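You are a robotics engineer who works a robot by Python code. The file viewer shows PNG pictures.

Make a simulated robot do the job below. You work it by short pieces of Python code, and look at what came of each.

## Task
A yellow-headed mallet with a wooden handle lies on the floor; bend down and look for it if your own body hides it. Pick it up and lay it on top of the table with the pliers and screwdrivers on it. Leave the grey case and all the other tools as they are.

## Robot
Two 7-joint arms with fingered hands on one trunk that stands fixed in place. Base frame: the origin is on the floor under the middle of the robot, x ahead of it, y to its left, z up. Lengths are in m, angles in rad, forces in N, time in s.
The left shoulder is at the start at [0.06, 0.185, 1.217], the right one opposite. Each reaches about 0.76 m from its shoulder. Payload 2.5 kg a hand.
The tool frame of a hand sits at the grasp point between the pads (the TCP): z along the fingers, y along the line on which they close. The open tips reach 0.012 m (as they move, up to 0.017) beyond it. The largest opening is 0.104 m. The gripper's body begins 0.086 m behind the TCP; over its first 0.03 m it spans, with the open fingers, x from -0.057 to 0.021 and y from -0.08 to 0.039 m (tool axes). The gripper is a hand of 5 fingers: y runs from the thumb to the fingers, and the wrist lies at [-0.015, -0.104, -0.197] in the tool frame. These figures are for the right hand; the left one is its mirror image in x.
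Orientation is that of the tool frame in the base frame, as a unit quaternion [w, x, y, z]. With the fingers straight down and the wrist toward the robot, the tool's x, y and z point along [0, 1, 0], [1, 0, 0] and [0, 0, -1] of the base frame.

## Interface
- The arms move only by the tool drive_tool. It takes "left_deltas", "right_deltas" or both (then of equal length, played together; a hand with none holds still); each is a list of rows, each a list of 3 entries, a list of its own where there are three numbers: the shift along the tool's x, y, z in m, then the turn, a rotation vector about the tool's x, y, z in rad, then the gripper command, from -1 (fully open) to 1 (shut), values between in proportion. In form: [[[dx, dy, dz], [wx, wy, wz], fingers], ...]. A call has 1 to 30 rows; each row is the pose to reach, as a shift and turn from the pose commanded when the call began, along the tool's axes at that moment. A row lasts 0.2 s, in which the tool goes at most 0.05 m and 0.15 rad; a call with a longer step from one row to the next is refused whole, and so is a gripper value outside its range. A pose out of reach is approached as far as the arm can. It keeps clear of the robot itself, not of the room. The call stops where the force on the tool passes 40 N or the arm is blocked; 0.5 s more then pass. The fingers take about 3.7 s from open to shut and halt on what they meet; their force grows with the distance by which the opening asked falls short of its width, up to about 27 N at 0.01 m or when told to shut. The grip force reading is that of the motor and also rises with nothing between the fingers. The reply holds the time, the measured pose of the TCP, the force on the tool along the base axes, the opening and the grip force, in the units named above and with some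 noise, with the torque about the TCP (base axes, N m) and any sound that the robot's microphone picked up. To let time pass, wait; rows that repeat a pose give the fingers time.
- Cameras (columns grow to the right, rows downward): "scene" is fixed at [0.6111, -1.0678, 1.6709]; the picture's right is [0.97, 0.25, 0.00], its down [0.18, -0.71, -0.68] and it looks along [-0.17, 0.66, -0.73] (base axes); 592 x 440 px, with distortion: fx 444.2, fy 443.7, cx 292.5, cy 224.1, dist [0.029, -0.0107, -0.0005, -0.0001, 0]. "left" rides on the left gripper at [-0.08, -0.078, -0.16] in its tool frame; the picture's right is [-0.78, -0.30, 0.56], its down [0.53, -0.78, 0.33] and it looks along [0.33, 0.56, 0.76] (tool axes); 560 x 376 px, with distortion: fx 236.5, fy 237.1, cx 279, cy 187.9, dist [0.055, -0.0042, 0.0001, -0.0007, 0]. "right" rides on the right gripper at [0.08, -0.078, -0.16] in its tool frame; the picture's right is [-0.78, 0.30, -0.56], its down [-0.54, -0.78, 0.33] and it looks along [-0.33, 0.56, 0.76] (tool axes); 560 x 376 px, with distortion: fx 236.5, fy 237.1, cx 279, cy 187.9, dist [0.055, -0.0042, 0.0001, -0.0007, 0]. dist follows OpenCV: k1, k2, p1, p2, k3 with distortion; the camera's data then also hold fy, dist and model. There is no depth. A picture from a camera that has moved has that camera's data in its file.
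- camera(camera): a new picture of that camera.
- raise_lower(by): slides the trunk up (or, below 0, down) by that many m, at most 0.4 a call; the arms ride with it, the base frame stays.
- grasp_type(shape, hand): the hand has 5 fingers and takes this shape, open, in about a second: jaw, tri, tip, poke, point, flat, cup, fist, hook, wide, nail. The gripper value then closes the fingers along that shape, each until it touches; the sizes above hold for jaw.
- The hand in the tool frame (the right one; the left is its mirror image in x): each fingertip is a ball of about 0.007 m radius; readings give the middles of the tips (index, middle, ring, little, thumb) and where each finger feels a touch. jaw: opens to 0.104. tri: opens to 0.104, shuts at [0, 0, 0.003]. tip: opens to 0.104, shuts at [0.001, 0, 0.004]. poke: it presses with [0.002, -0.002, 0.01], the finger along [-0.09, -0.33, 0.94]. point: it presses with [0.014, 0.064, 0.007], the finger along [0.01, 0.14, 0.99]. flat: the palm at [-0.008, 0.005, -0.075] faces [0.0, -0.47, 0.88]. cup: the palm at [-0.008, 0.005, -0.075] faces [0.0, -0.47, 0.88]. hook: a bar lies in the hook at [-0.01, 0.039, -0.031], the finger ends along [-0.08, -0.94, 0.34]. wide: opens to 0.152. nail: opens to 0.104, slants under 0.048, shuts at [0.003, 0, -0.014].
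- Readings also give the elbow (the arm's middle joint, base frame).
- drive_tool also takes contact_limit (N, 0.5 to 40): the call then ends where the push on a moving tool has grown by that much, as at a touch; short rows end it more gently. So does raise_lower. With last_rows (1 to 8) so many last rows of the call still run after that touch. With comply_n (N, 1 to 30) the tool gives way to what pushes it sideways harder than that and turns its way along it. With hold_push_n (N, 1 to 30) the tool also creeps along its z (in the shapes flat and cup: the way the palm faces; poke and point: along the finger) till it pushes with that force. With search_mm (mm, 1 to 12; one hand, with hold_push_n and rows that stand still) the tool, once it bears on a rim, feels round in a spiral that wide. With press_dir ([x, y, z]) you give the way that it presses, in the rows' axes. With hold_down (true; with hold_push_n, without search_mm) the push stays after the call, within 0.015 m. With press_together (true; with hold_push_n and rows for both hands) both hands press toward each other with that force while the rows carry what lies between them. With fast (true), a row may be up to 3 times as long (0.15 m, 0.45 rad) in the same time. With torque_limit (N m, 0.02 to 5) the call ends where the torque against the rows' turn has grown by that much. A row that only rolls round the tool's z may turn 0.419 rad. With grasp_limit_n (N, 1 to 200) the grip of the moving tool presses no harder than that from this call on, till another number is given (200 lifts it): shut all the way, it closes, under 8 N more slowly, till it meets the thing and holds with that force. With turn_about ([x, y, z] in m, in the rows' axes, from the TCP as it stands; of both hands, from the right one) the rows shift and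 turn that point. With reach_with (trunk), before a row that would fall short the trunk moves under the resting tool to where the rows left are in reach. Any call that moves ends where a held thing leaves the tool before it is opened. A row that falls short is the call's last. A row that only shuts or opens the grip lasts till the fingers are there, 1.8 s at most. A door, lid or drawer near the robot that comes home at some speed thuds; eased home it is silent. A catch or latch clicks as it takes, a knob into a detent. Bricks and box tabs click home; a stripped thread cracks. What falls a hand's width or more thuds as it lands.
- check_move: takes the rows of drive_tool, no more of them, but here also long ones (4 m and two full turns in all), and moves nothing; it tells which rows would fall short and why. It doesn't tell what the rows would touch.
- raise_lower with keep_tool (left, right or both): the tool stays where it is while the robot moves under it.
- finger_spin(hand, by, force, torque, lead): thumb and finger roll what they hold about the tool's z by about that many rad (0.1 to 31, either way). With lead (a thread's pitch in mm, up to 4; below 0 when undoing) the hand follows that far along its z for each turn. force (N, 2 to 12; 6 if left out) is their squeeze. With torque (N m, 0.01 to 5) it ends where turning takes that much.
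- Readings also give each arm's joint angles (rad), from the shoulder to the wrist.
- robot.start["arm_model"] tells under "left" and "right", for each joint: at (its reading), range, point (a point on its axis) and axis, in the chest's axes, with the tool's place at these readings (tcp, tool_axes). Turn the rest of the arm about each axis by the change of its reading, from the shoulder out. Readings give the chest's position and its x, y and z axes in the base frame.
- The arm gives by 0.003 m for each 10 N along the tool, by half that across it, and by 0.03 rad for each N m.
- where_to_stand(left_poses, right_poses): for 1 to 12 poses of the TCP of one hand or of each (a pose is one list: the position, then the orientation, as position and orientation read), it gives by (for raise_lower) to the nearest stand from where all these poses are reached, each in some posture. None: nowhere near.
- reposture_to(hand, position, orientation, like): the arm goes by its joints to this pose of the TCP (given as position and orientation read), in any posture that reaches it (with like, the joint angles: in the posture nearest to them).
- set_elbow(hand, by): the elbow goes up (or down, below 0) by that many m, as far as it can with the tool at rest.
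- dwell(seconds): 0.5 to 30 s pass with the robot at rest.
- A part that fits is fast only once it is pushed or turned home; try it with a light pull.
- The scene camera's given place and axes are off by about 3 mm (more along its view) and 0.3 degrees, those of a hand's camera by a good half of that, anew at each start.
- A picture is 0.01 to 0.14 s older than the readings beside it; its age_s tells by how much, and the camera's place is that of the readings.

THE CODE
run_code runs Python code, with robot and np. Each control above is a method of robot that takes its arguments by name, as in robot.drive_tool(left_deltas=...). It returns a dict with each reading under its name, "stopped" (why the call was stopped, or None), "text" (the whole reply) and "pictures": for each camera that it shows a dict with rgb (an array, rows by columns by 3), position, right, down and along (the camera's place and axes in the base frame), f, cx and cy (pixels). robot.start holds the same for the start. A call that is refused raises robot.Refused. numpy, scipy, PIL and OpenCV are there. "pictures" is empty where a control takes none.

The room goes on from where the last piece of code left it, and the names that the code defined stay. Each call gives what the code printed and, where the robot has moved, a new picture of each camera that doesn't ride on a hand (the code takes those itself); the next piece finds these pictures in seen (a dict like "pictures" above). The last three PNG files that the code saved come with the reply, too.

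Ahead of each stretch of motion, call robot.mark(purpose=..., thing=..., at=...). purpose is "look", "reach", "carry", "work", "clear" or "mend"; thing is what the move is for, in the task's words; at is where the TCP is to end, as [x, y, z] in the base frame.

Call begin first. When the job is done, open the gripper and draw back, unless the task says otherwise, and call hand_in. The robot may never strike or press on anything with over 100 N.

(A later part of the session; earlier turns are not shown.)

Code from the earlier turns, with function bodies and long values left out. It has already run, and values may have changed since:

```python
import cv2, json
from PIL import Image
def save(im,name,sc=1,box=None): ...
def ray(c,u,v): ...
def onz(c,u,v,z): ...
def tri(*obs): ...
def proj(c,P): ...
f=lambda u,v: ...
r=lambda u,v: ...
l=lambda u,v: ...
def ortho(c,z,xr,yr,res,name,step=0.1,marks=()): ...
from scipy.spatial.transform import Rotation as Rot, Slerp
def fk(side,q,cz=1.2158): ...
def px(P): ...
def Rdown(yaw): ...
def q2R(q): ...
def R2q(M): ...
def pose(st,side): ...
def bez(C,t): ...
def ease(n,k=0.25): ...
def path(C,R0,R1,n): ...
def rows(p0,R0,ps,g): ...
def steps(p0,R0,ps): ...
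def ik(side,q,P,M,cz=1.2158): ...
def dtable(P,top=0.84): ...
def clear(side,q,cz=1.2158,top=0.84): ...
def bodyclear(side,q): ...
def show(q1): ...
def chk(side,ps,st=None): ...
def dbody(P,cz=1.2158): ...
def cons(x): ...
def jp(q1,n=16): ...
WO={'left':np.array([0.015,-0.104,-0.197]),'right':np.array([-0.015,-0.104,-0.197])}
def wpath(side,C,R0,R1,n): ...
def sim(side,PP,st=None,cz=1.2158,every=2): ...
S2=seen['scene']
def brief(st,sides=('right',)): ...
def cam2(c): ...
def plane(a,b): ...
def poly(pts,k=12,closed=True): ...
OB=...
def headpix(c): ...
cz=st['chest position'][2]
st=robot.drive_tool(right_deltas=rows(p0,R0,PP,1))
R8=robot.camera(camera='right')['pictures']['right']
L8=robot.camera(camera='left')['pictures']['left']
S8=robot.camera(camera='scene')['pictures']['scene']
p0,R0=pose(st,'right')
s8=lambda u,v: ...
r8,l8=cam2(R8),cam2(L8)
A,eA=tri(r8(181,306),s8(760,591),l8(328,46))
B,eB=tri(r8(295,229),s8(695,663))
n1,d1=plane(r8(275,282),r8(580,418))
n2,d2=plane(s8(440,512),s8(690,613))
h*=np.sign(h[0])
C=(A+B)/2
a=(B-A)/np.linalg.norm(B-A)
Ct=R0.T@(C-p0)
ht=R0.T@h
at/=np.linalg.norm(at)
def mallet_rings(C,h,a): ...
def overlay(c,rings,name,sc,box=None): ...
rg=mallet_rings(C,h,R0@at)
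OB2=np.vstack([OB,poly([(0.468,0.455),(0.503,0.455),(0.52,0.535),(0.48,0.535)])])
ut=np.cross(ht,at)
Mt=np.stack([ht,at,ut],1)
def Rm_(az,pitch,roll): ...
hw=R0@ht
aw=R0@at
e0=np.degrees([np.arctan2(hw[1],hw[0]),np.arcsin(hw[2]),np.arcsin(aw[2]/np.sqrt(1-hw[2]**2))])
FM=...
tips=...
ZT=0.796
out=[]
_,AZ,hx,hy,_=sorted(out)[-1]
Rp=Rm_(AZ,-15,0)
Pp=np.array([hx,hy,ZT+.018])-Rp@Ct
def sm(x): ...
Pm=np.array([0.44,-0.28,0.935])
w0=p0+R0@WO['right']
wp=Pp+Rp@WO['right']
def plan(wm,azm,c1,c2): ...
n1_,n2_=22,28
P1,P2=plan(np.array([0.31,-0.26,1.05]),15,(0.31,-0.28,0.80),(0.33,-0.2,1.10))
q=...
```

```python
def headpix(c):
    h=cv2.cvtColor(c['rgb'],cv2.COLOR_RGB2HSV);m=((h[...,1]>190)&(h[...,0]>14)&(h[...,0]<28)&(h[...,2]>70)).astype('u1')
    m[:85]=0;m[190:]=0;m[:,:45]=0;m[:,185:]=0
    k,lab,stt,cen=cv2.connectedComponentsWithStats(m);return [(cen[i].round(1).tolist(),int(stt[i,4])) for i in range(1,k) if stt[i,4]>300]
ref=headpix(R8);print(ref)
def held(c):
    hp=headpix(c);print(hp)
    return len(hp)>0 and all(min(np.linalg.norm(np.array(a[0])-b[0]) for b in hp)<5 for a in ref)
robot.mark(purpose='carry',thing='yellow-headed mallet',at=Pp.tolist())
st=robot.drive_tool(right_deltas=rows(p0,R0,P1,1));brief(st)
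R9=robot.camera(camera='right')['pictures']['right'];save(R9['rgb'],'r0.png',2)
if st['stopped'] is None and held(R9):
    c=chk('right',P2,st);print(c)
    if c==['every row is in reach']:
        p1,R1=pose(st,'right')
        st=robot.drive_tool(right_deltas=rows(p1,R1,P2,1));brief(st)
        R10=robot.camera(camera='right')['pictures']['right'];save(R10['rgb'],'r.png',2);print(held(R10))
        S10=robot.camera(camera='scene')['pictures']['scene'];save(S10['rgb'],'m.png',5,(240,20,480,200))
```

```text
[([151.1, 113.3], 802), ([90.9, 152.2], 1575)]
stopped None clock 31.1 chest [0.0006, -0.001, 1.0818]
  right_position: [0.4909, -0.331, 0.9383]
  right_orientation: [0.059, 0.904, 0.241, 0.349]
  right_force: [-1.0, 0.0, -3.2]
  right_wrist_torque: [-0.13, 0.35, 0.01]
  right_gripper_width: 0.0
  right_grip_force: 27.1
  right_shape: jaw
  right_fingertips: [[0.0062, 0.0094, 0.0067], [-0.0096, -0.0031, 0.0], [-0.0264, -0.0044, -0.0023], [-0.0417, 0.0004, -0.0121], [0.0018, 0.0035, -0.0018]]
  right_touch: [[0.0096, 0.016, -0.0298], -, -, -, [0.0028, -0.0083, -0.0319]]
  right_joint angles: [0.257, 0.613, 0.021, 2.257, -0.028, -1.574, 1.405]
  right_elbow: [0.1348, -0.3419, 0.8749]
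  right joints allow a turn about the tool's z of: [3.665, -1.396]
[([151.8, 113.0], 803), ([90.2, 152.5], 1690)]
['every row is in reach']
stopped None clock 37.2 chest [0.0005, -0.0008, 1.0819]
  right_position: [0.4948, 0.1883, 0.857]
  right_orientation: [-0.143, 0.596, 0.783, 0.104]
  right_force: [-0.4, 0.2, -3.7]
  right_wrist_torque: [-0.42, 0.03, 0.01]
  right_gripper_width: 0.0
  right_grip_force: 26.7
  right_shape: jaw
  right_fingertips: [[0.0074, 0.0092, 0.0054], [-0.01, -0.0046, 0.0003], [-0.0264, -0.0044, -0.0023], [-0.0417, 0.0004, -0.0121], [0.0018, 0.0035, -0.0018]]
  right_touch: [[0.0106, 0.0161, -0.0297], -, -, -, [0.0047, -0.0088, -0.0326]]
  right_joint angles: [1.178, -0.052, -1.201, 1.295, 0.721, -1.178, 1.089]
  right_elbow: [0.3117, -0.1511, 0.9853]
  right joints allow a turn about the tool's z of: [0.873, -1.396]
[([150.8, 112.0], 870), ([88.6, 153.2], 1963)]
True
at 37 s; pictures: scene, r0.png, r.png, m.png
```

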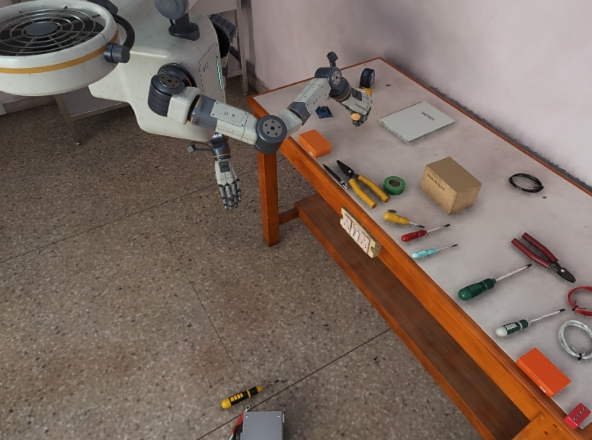

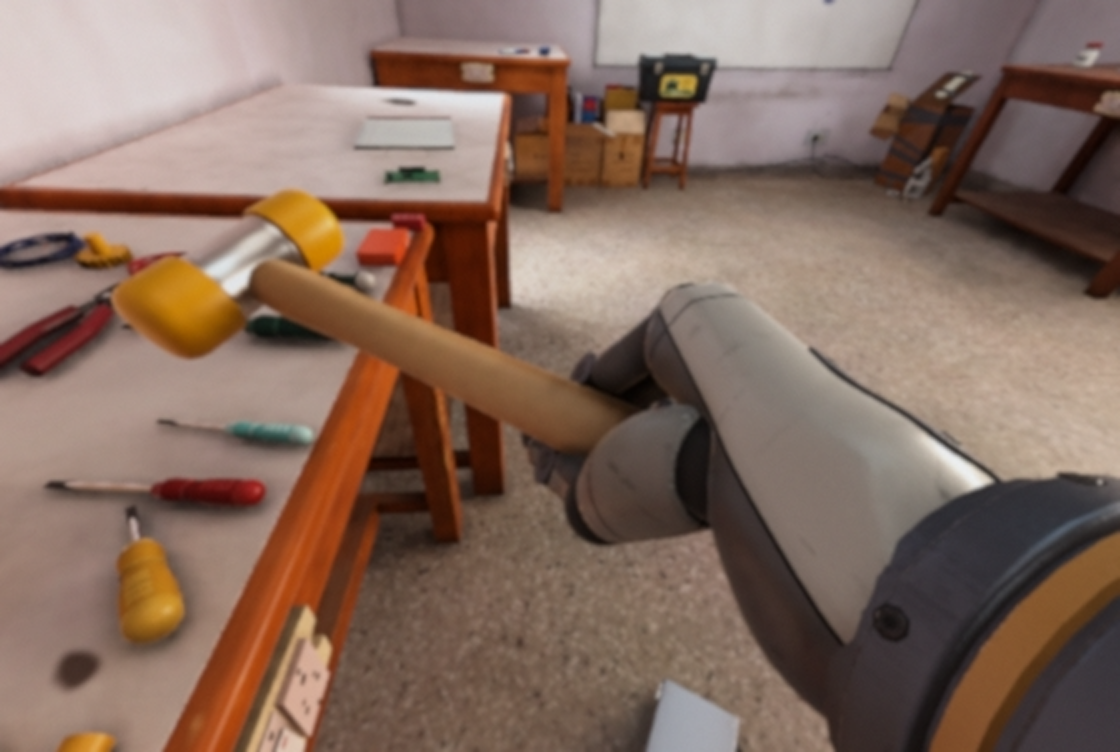

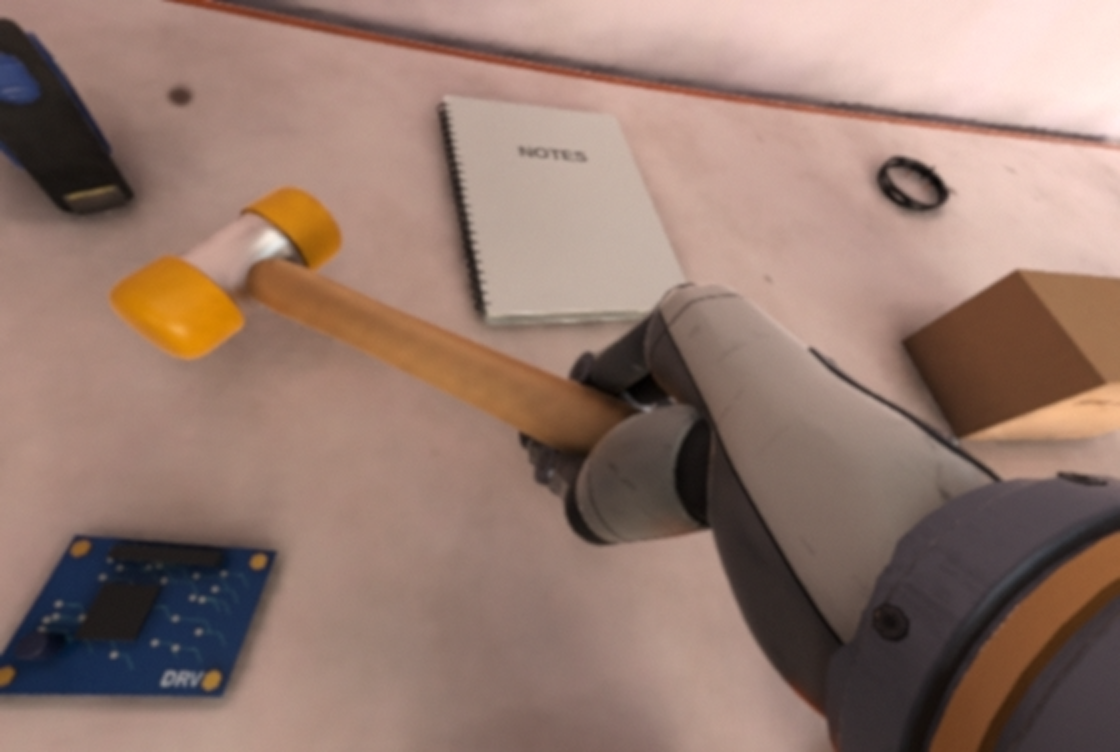

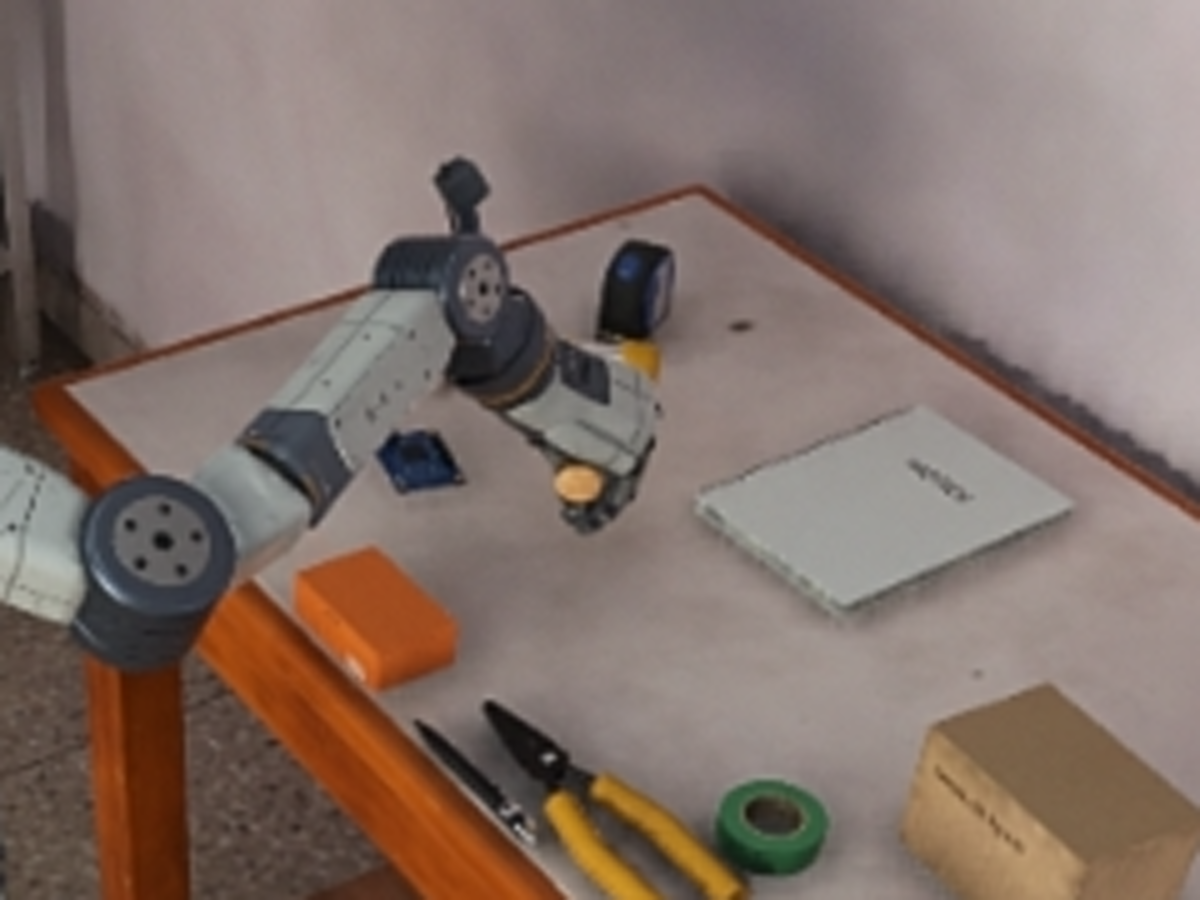

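```python
r10=cam2(R10);s10=lambda u,v:(S10,240+(u+.5)/5-.5,20+(v+.5)/5-.5)
print(tri(r10(180,96),s10(740,326)),tri(r10(768,278),s10(977,674)),tri(cam2(R9)(76,668),f(981,529),r(337,174),l(708,151)))
p1,R1=pose(st,'right')
PP=path([p1,np.r_[p1[:2],0.815]],R1,R1,10)
st=robot.drive_tool(right_deltas=rows(p1,R1,PP,1),contact_limit=2.5);brief(st)
R11=robot.camera(camera='right')['pictures']['right'];save(R11['rgb'],'r.png',2);held(R11)
```

```text
(array([0.5733, 0.5177, 0.7957]), [0.0029, 0.0029]) (array([0.7661, 0.1334, 0.7925]), [0.0026, 0.0026]) (array([ 0.6622, -0.1568,  0.7946]), [0.002, 0.0031, 0.0016, 0.0009])
stopped None clock 39.7 chest [0.0004, -0.0009, 1.0821]
  right_position: [0.4935, 0.1882, 0.8158]
  right_orientation: [-0.147, 0.594, 0.783, 0.108]
  right_force: [0.2, -0.5, -2.3]
  right_wrist_torque: [-0.2, -0.02, 0.03]
  right_gripper_width: 0.0
  right_grip_force: 26.9
  right_shape: jaw
  right_fingertips: [[0.0072, 0.0093, 0.0064], [-0.01, -0.0046, 0.0003], [-0.0264, -0.0044, -0.0023], [-0.0417, 0.0004, -0.0121], [0.003, 0.0042, -0.0026]]
  right_touch: [[0.0096, 0.0165, -0.0296], -, -, -, [0.0042, -0.0085, -0.032]]
  right_joint angles: [1.178, -0.024, -1.351, 1.257, 0.747, -1.025, 1.162]
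  right_elbow: [0.3105, -0.1604, 0.9842]
  right joints allow a turn about the tool's z of: [0.873, -1.222]
[([150.3, 109.4], 889), ([87.2, 150.3], 2019)]
at 40 s; pictures: scene, r.png
```

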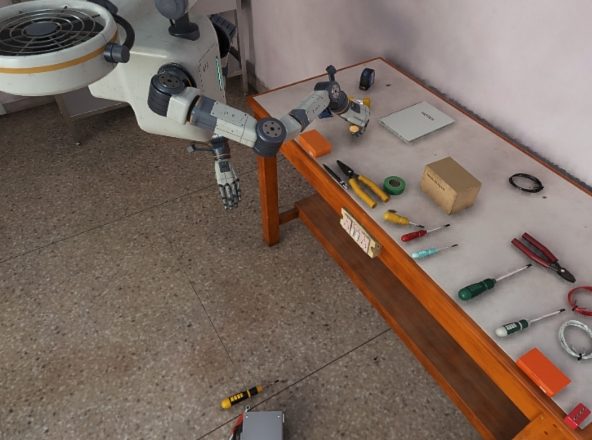

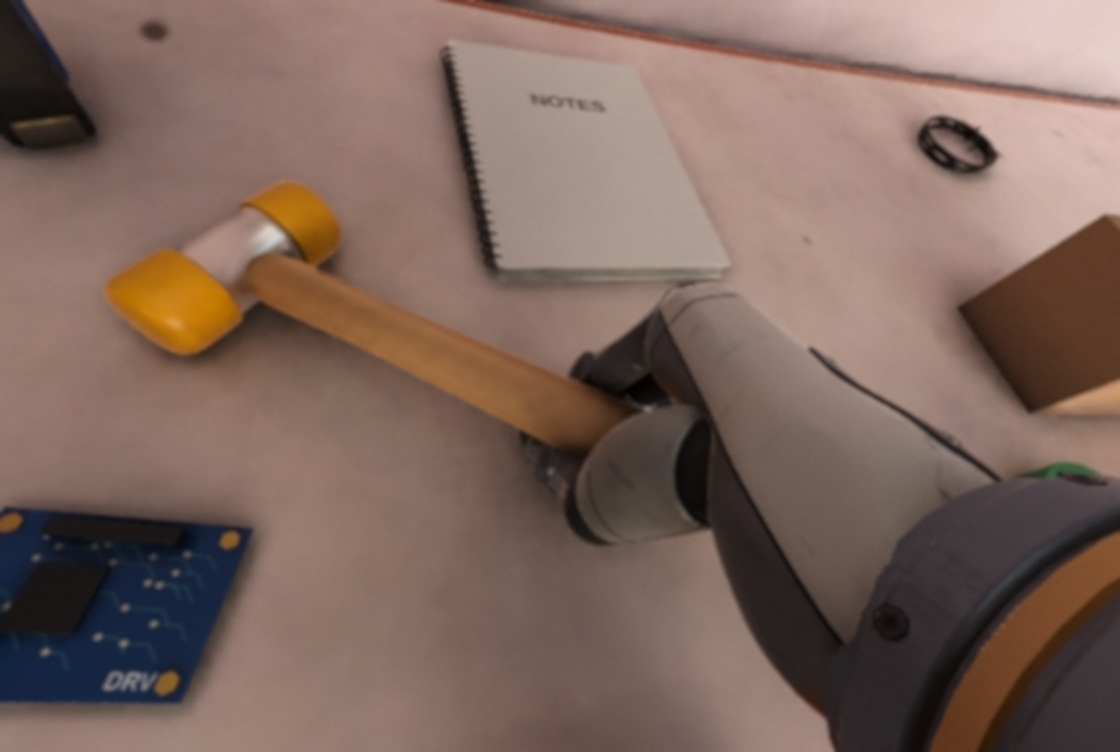

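```python
robot.mark(purpose='clear',thing='yellow-headed mallet',at=[0.45,0.02,0.97])
st=robot.drive_tool(right_deltas=[[[0,0,0],[0,0,0],float(g)] for g in(0.75,0.5,0.25,-0.2)]);brief(st)
R12=robot.camera(camera='right')['pictures']['right'];save(R12['rgb'],'r.png',2)
S12=robot.camera(camera='scene')['pictures']['scene'];save(S12['rgb'],'m.png',5,(240,20,480,200))
```

```text
stopped None clock 42.4 chest [0.0003, -0.0009, 1.0821]
  right_position: [0.4939, 0.1871, 0.8147]
  right_orientation: [-0.143, 0.594, 0.784, 0.105]
  right_force: [-0.4, 0.1, -1.4]
  right_mean force: [0.02, 0.1, -0.4]
  right_wrist_torque: [0.02, 0.01, -0.02]
  right_gripper_width: 0.0627
  right_grip_force: 0.0
  right_shape: jaw
  right_fingertips: [[0.0062, 0.0376, 0.0033], [-0.0116, 0.038, 0.004], [-0.028, 0.0383, -0.0002], [-0.0422, 0.0407, -0.0126], [-0.0002, -0.039, 0.0025]]
  right_joint angles: [1.18, -0.028, -1.354, 1.253, 0.744, -1.03, 1.161]
  right_elbow: [0.3103, -0.1575, 0.9823]
  right joints allow a turn about the tool's z of: [0.873, -1.222]
at 42 s; pictures: scene, r.png, m.png
```

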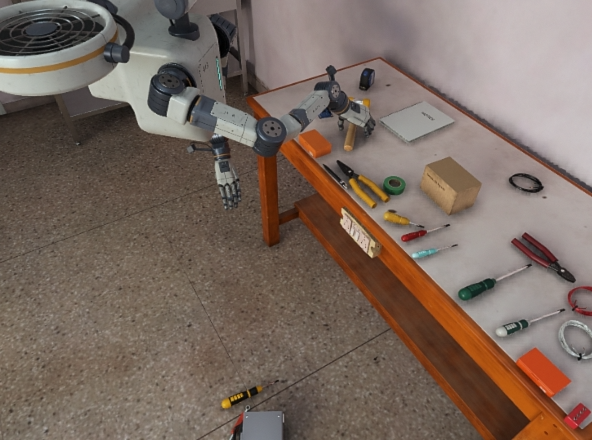

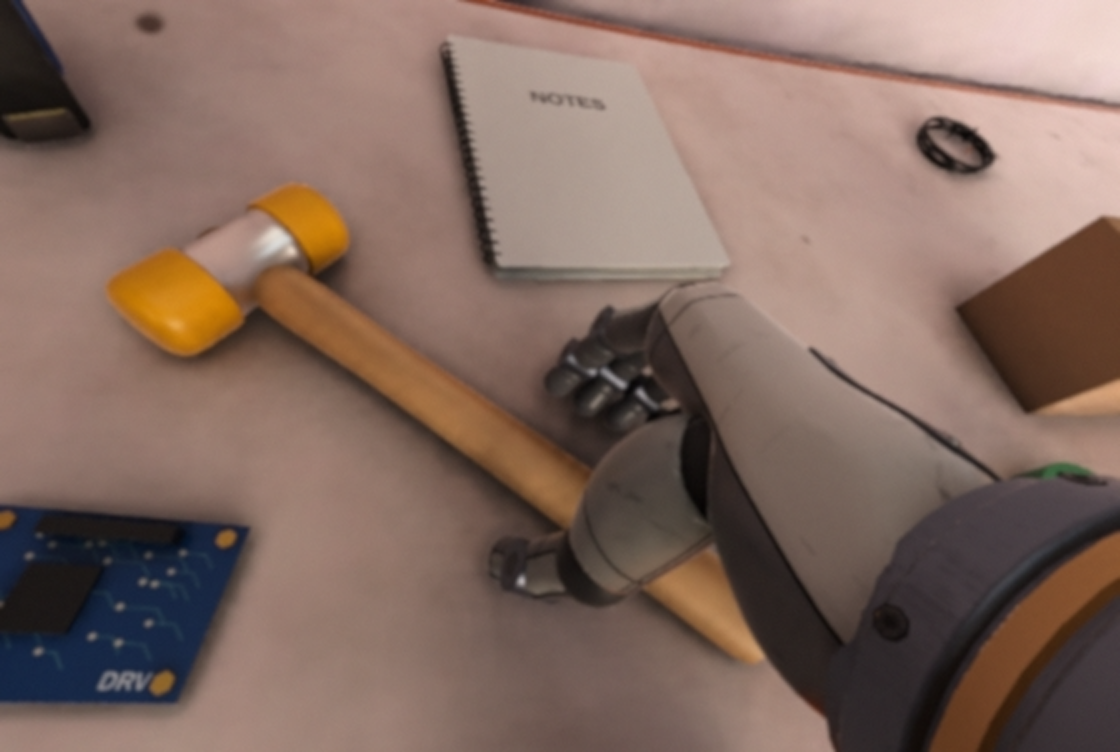

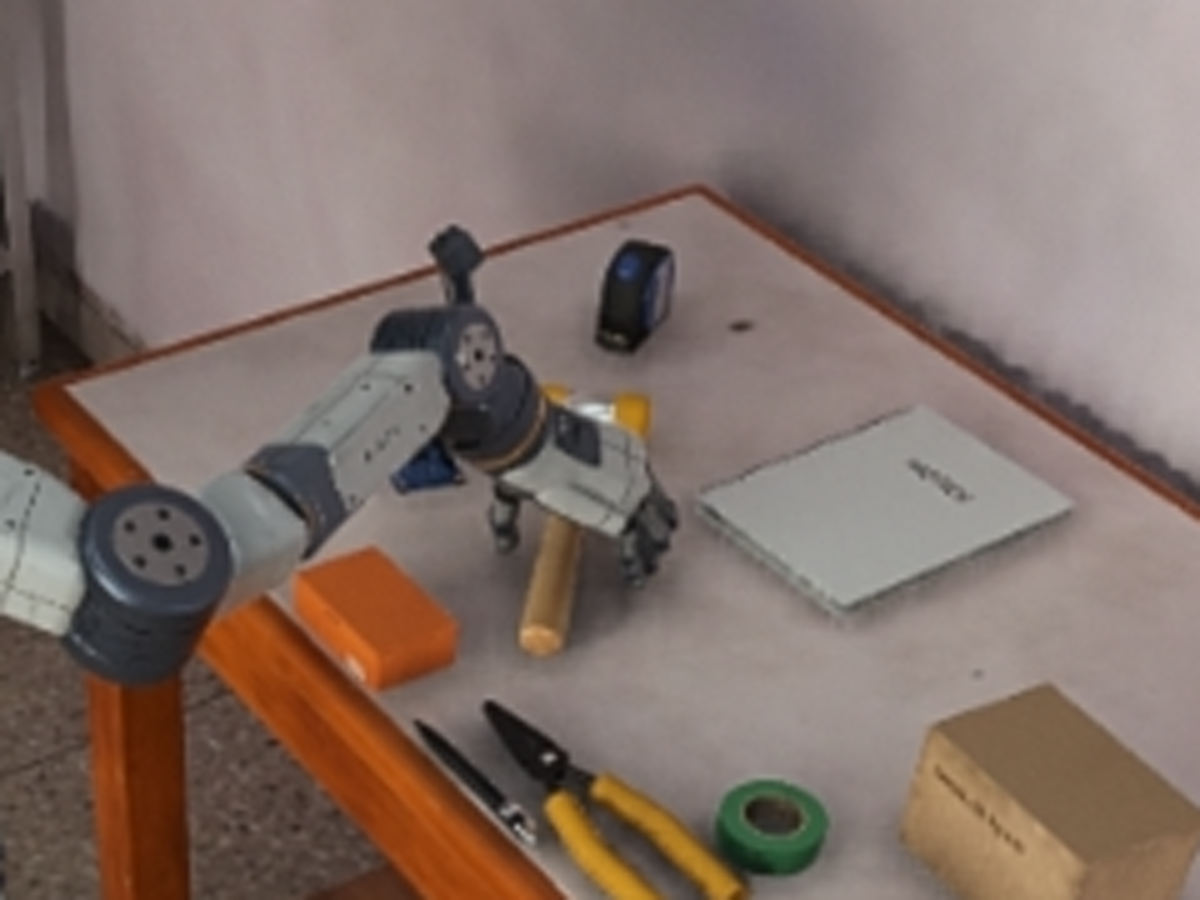

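```python
p1,R1=pose(st,'right')
E=np.array([0.46,0.0,0.96])
PP=path([p1,p1+[0,0,0.10],p1+[-0.005,-0.04,0.145],E],R1,Rot.from_rotvec([0,0,-0.3]).as_matrix()@R1,11)
gg=np.r_[-0.2,-0.2,np.linspace(-0.25,-1,9)]
c=chk('right',PP,st);print(c,steps(p1,R1,PP))
if c==['every row is in reach']:
    robot.mark(purpose='clear',thing='yellow-headed mallet',at=E.tolist())
    st=robot.drive_tool(right_deltas=rows(p1,R1,PP,gg));brief(st)
S13=robot.camera(camera='scene')['pictures']['scene'];save(S13['rgb'],'scene.png',2.5)
R13=robot.camera(camera='right')['pictures']['right'];save(R13['rgb'],'r.png',2)
d=np.abs(cv2.GaussianBlur(S13['rgb'],(3,3),0).astype(int)-cv2.GaussianBlur(S2['rgb'],(3,3),0)).max(2)
save(np.clip(d*4,0,255).astype('u1'),'d.png',2)
```

```text
['every row is in reach'] (np.float64(0.030941490998031666), 0.03328479301019375)
stopped None clock 45.1 chest [0.0003, -0.0008, 1.0818]
  right_position: [0.4614, 0.0007, 0.9603]
  right_orientation: [-0.129, 0.705, 0.686, 0.124]
  right_force: [0.0, 0.6, -0.4]
  right_wrist_torque: [-0.01, 0.0, -0.03]
  right_gripper_width: 0.1018
  right_grip_force: 0.0
  right_shape: jaw
  right_fingertips: [[0.0057, 0.0593, 0.0028], [-0.0106, 0.0582, 0.005], [-0.0278, 0.0594, -0.0003], [-0.043, 0.0533, -0.0182], [0.0002, -0.0588, 0.002]]
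  right_joint angles: [1.328, 0.545, -1.063, 2.0, 0.956, -1.552, 1.421]
  right_elbow: [0.2937, -0.3111, 1.03]
  right joints allow a turn about the tool's z of: [2.269, -2.793]
at 45 s; pictures: scene, scene.png, r.png, d.png
```

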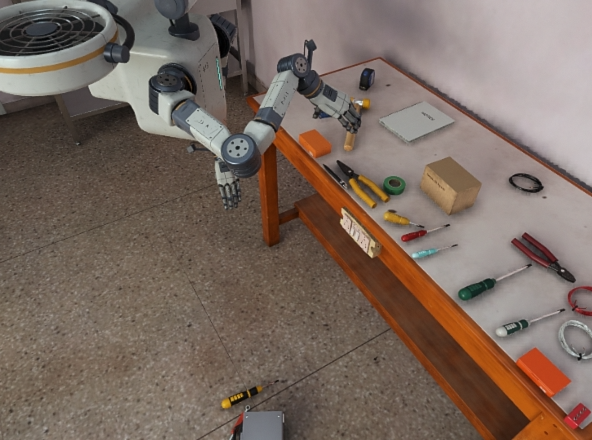

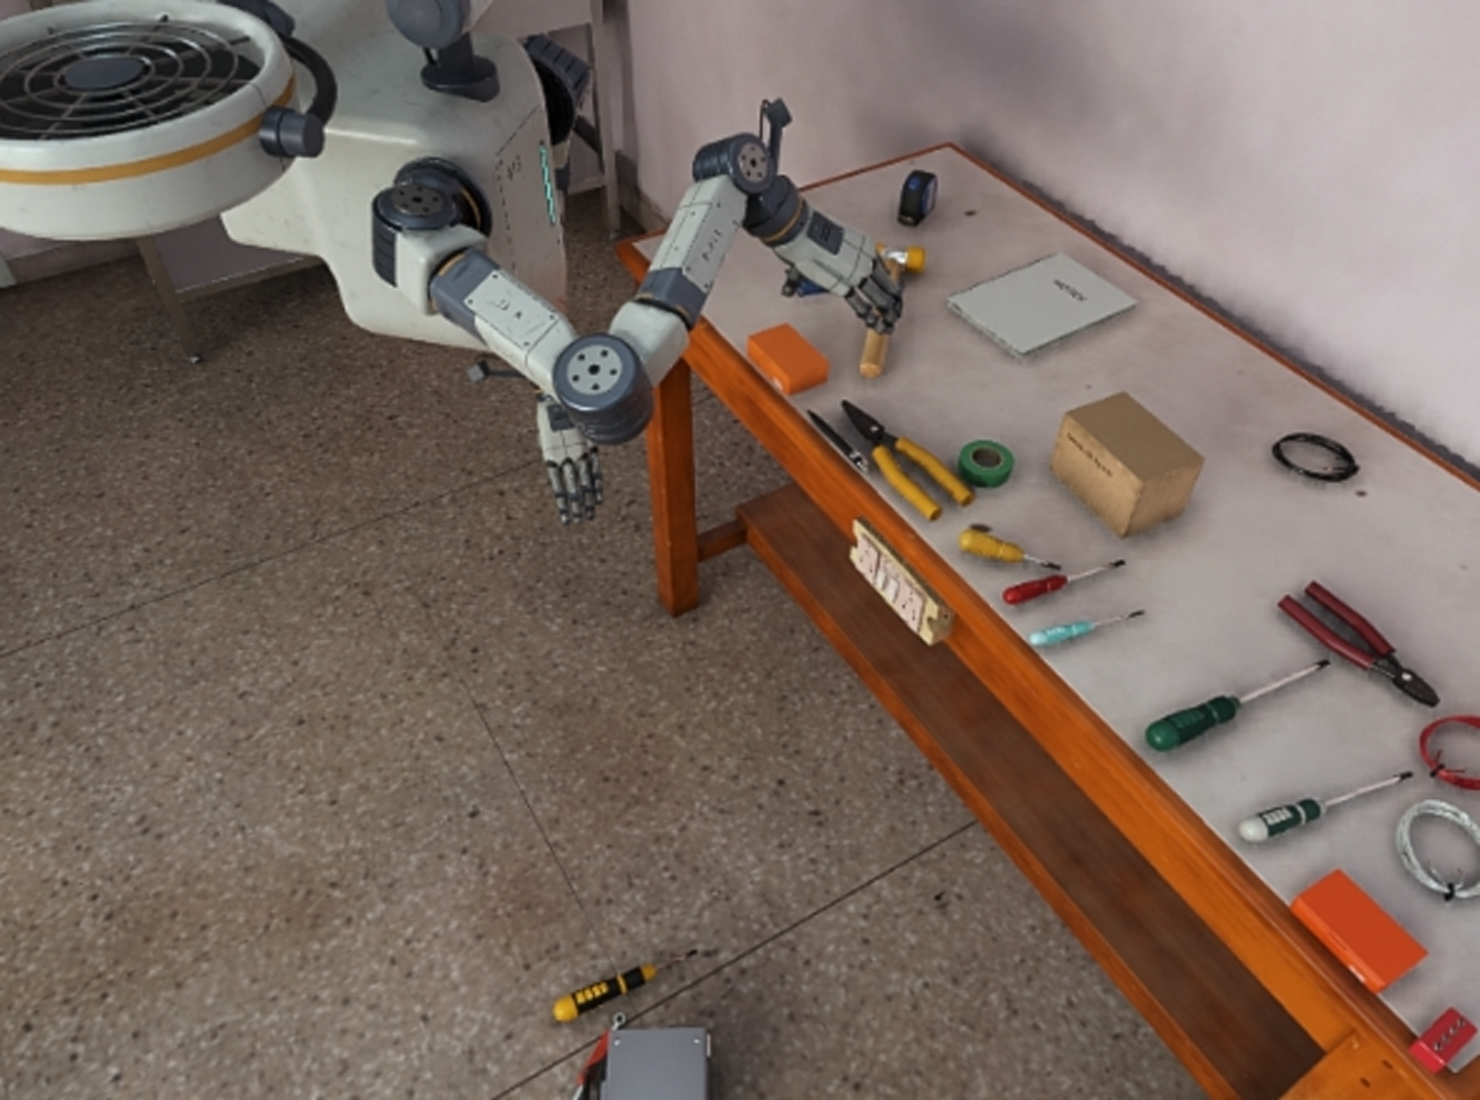

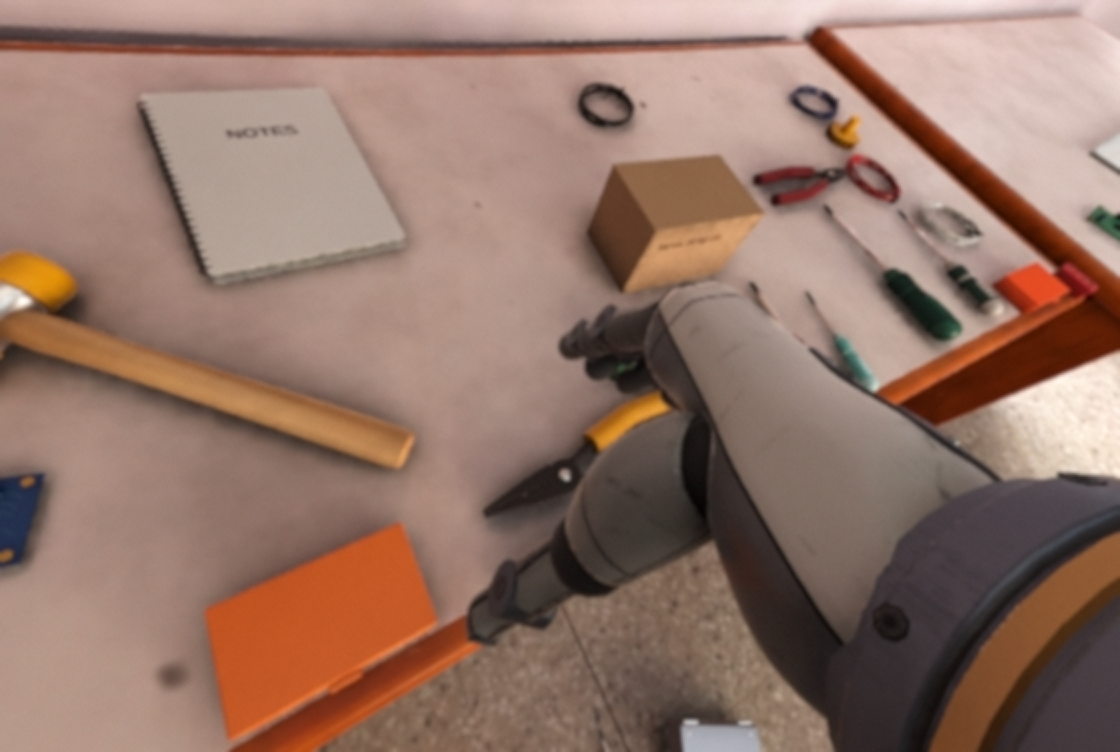

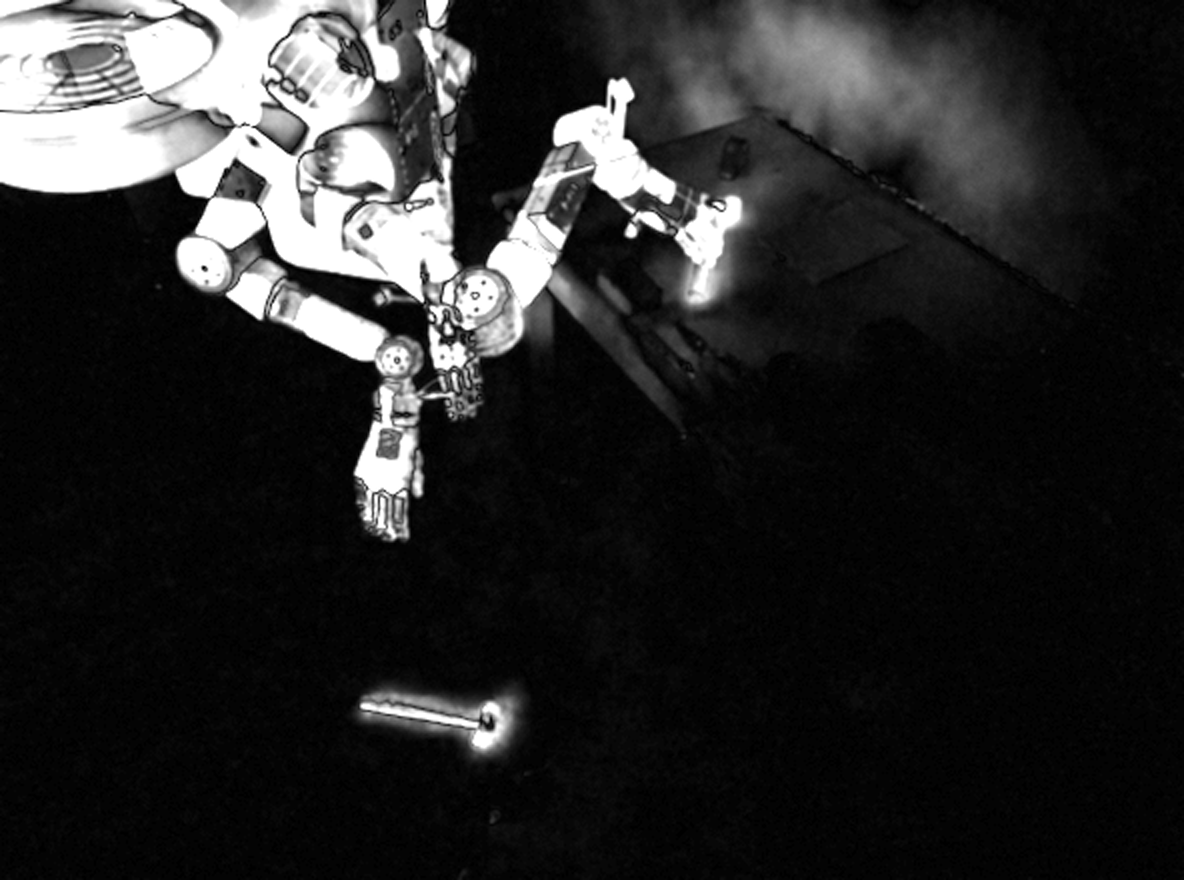

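Request:
hand_in()

```text
Handed in.
```

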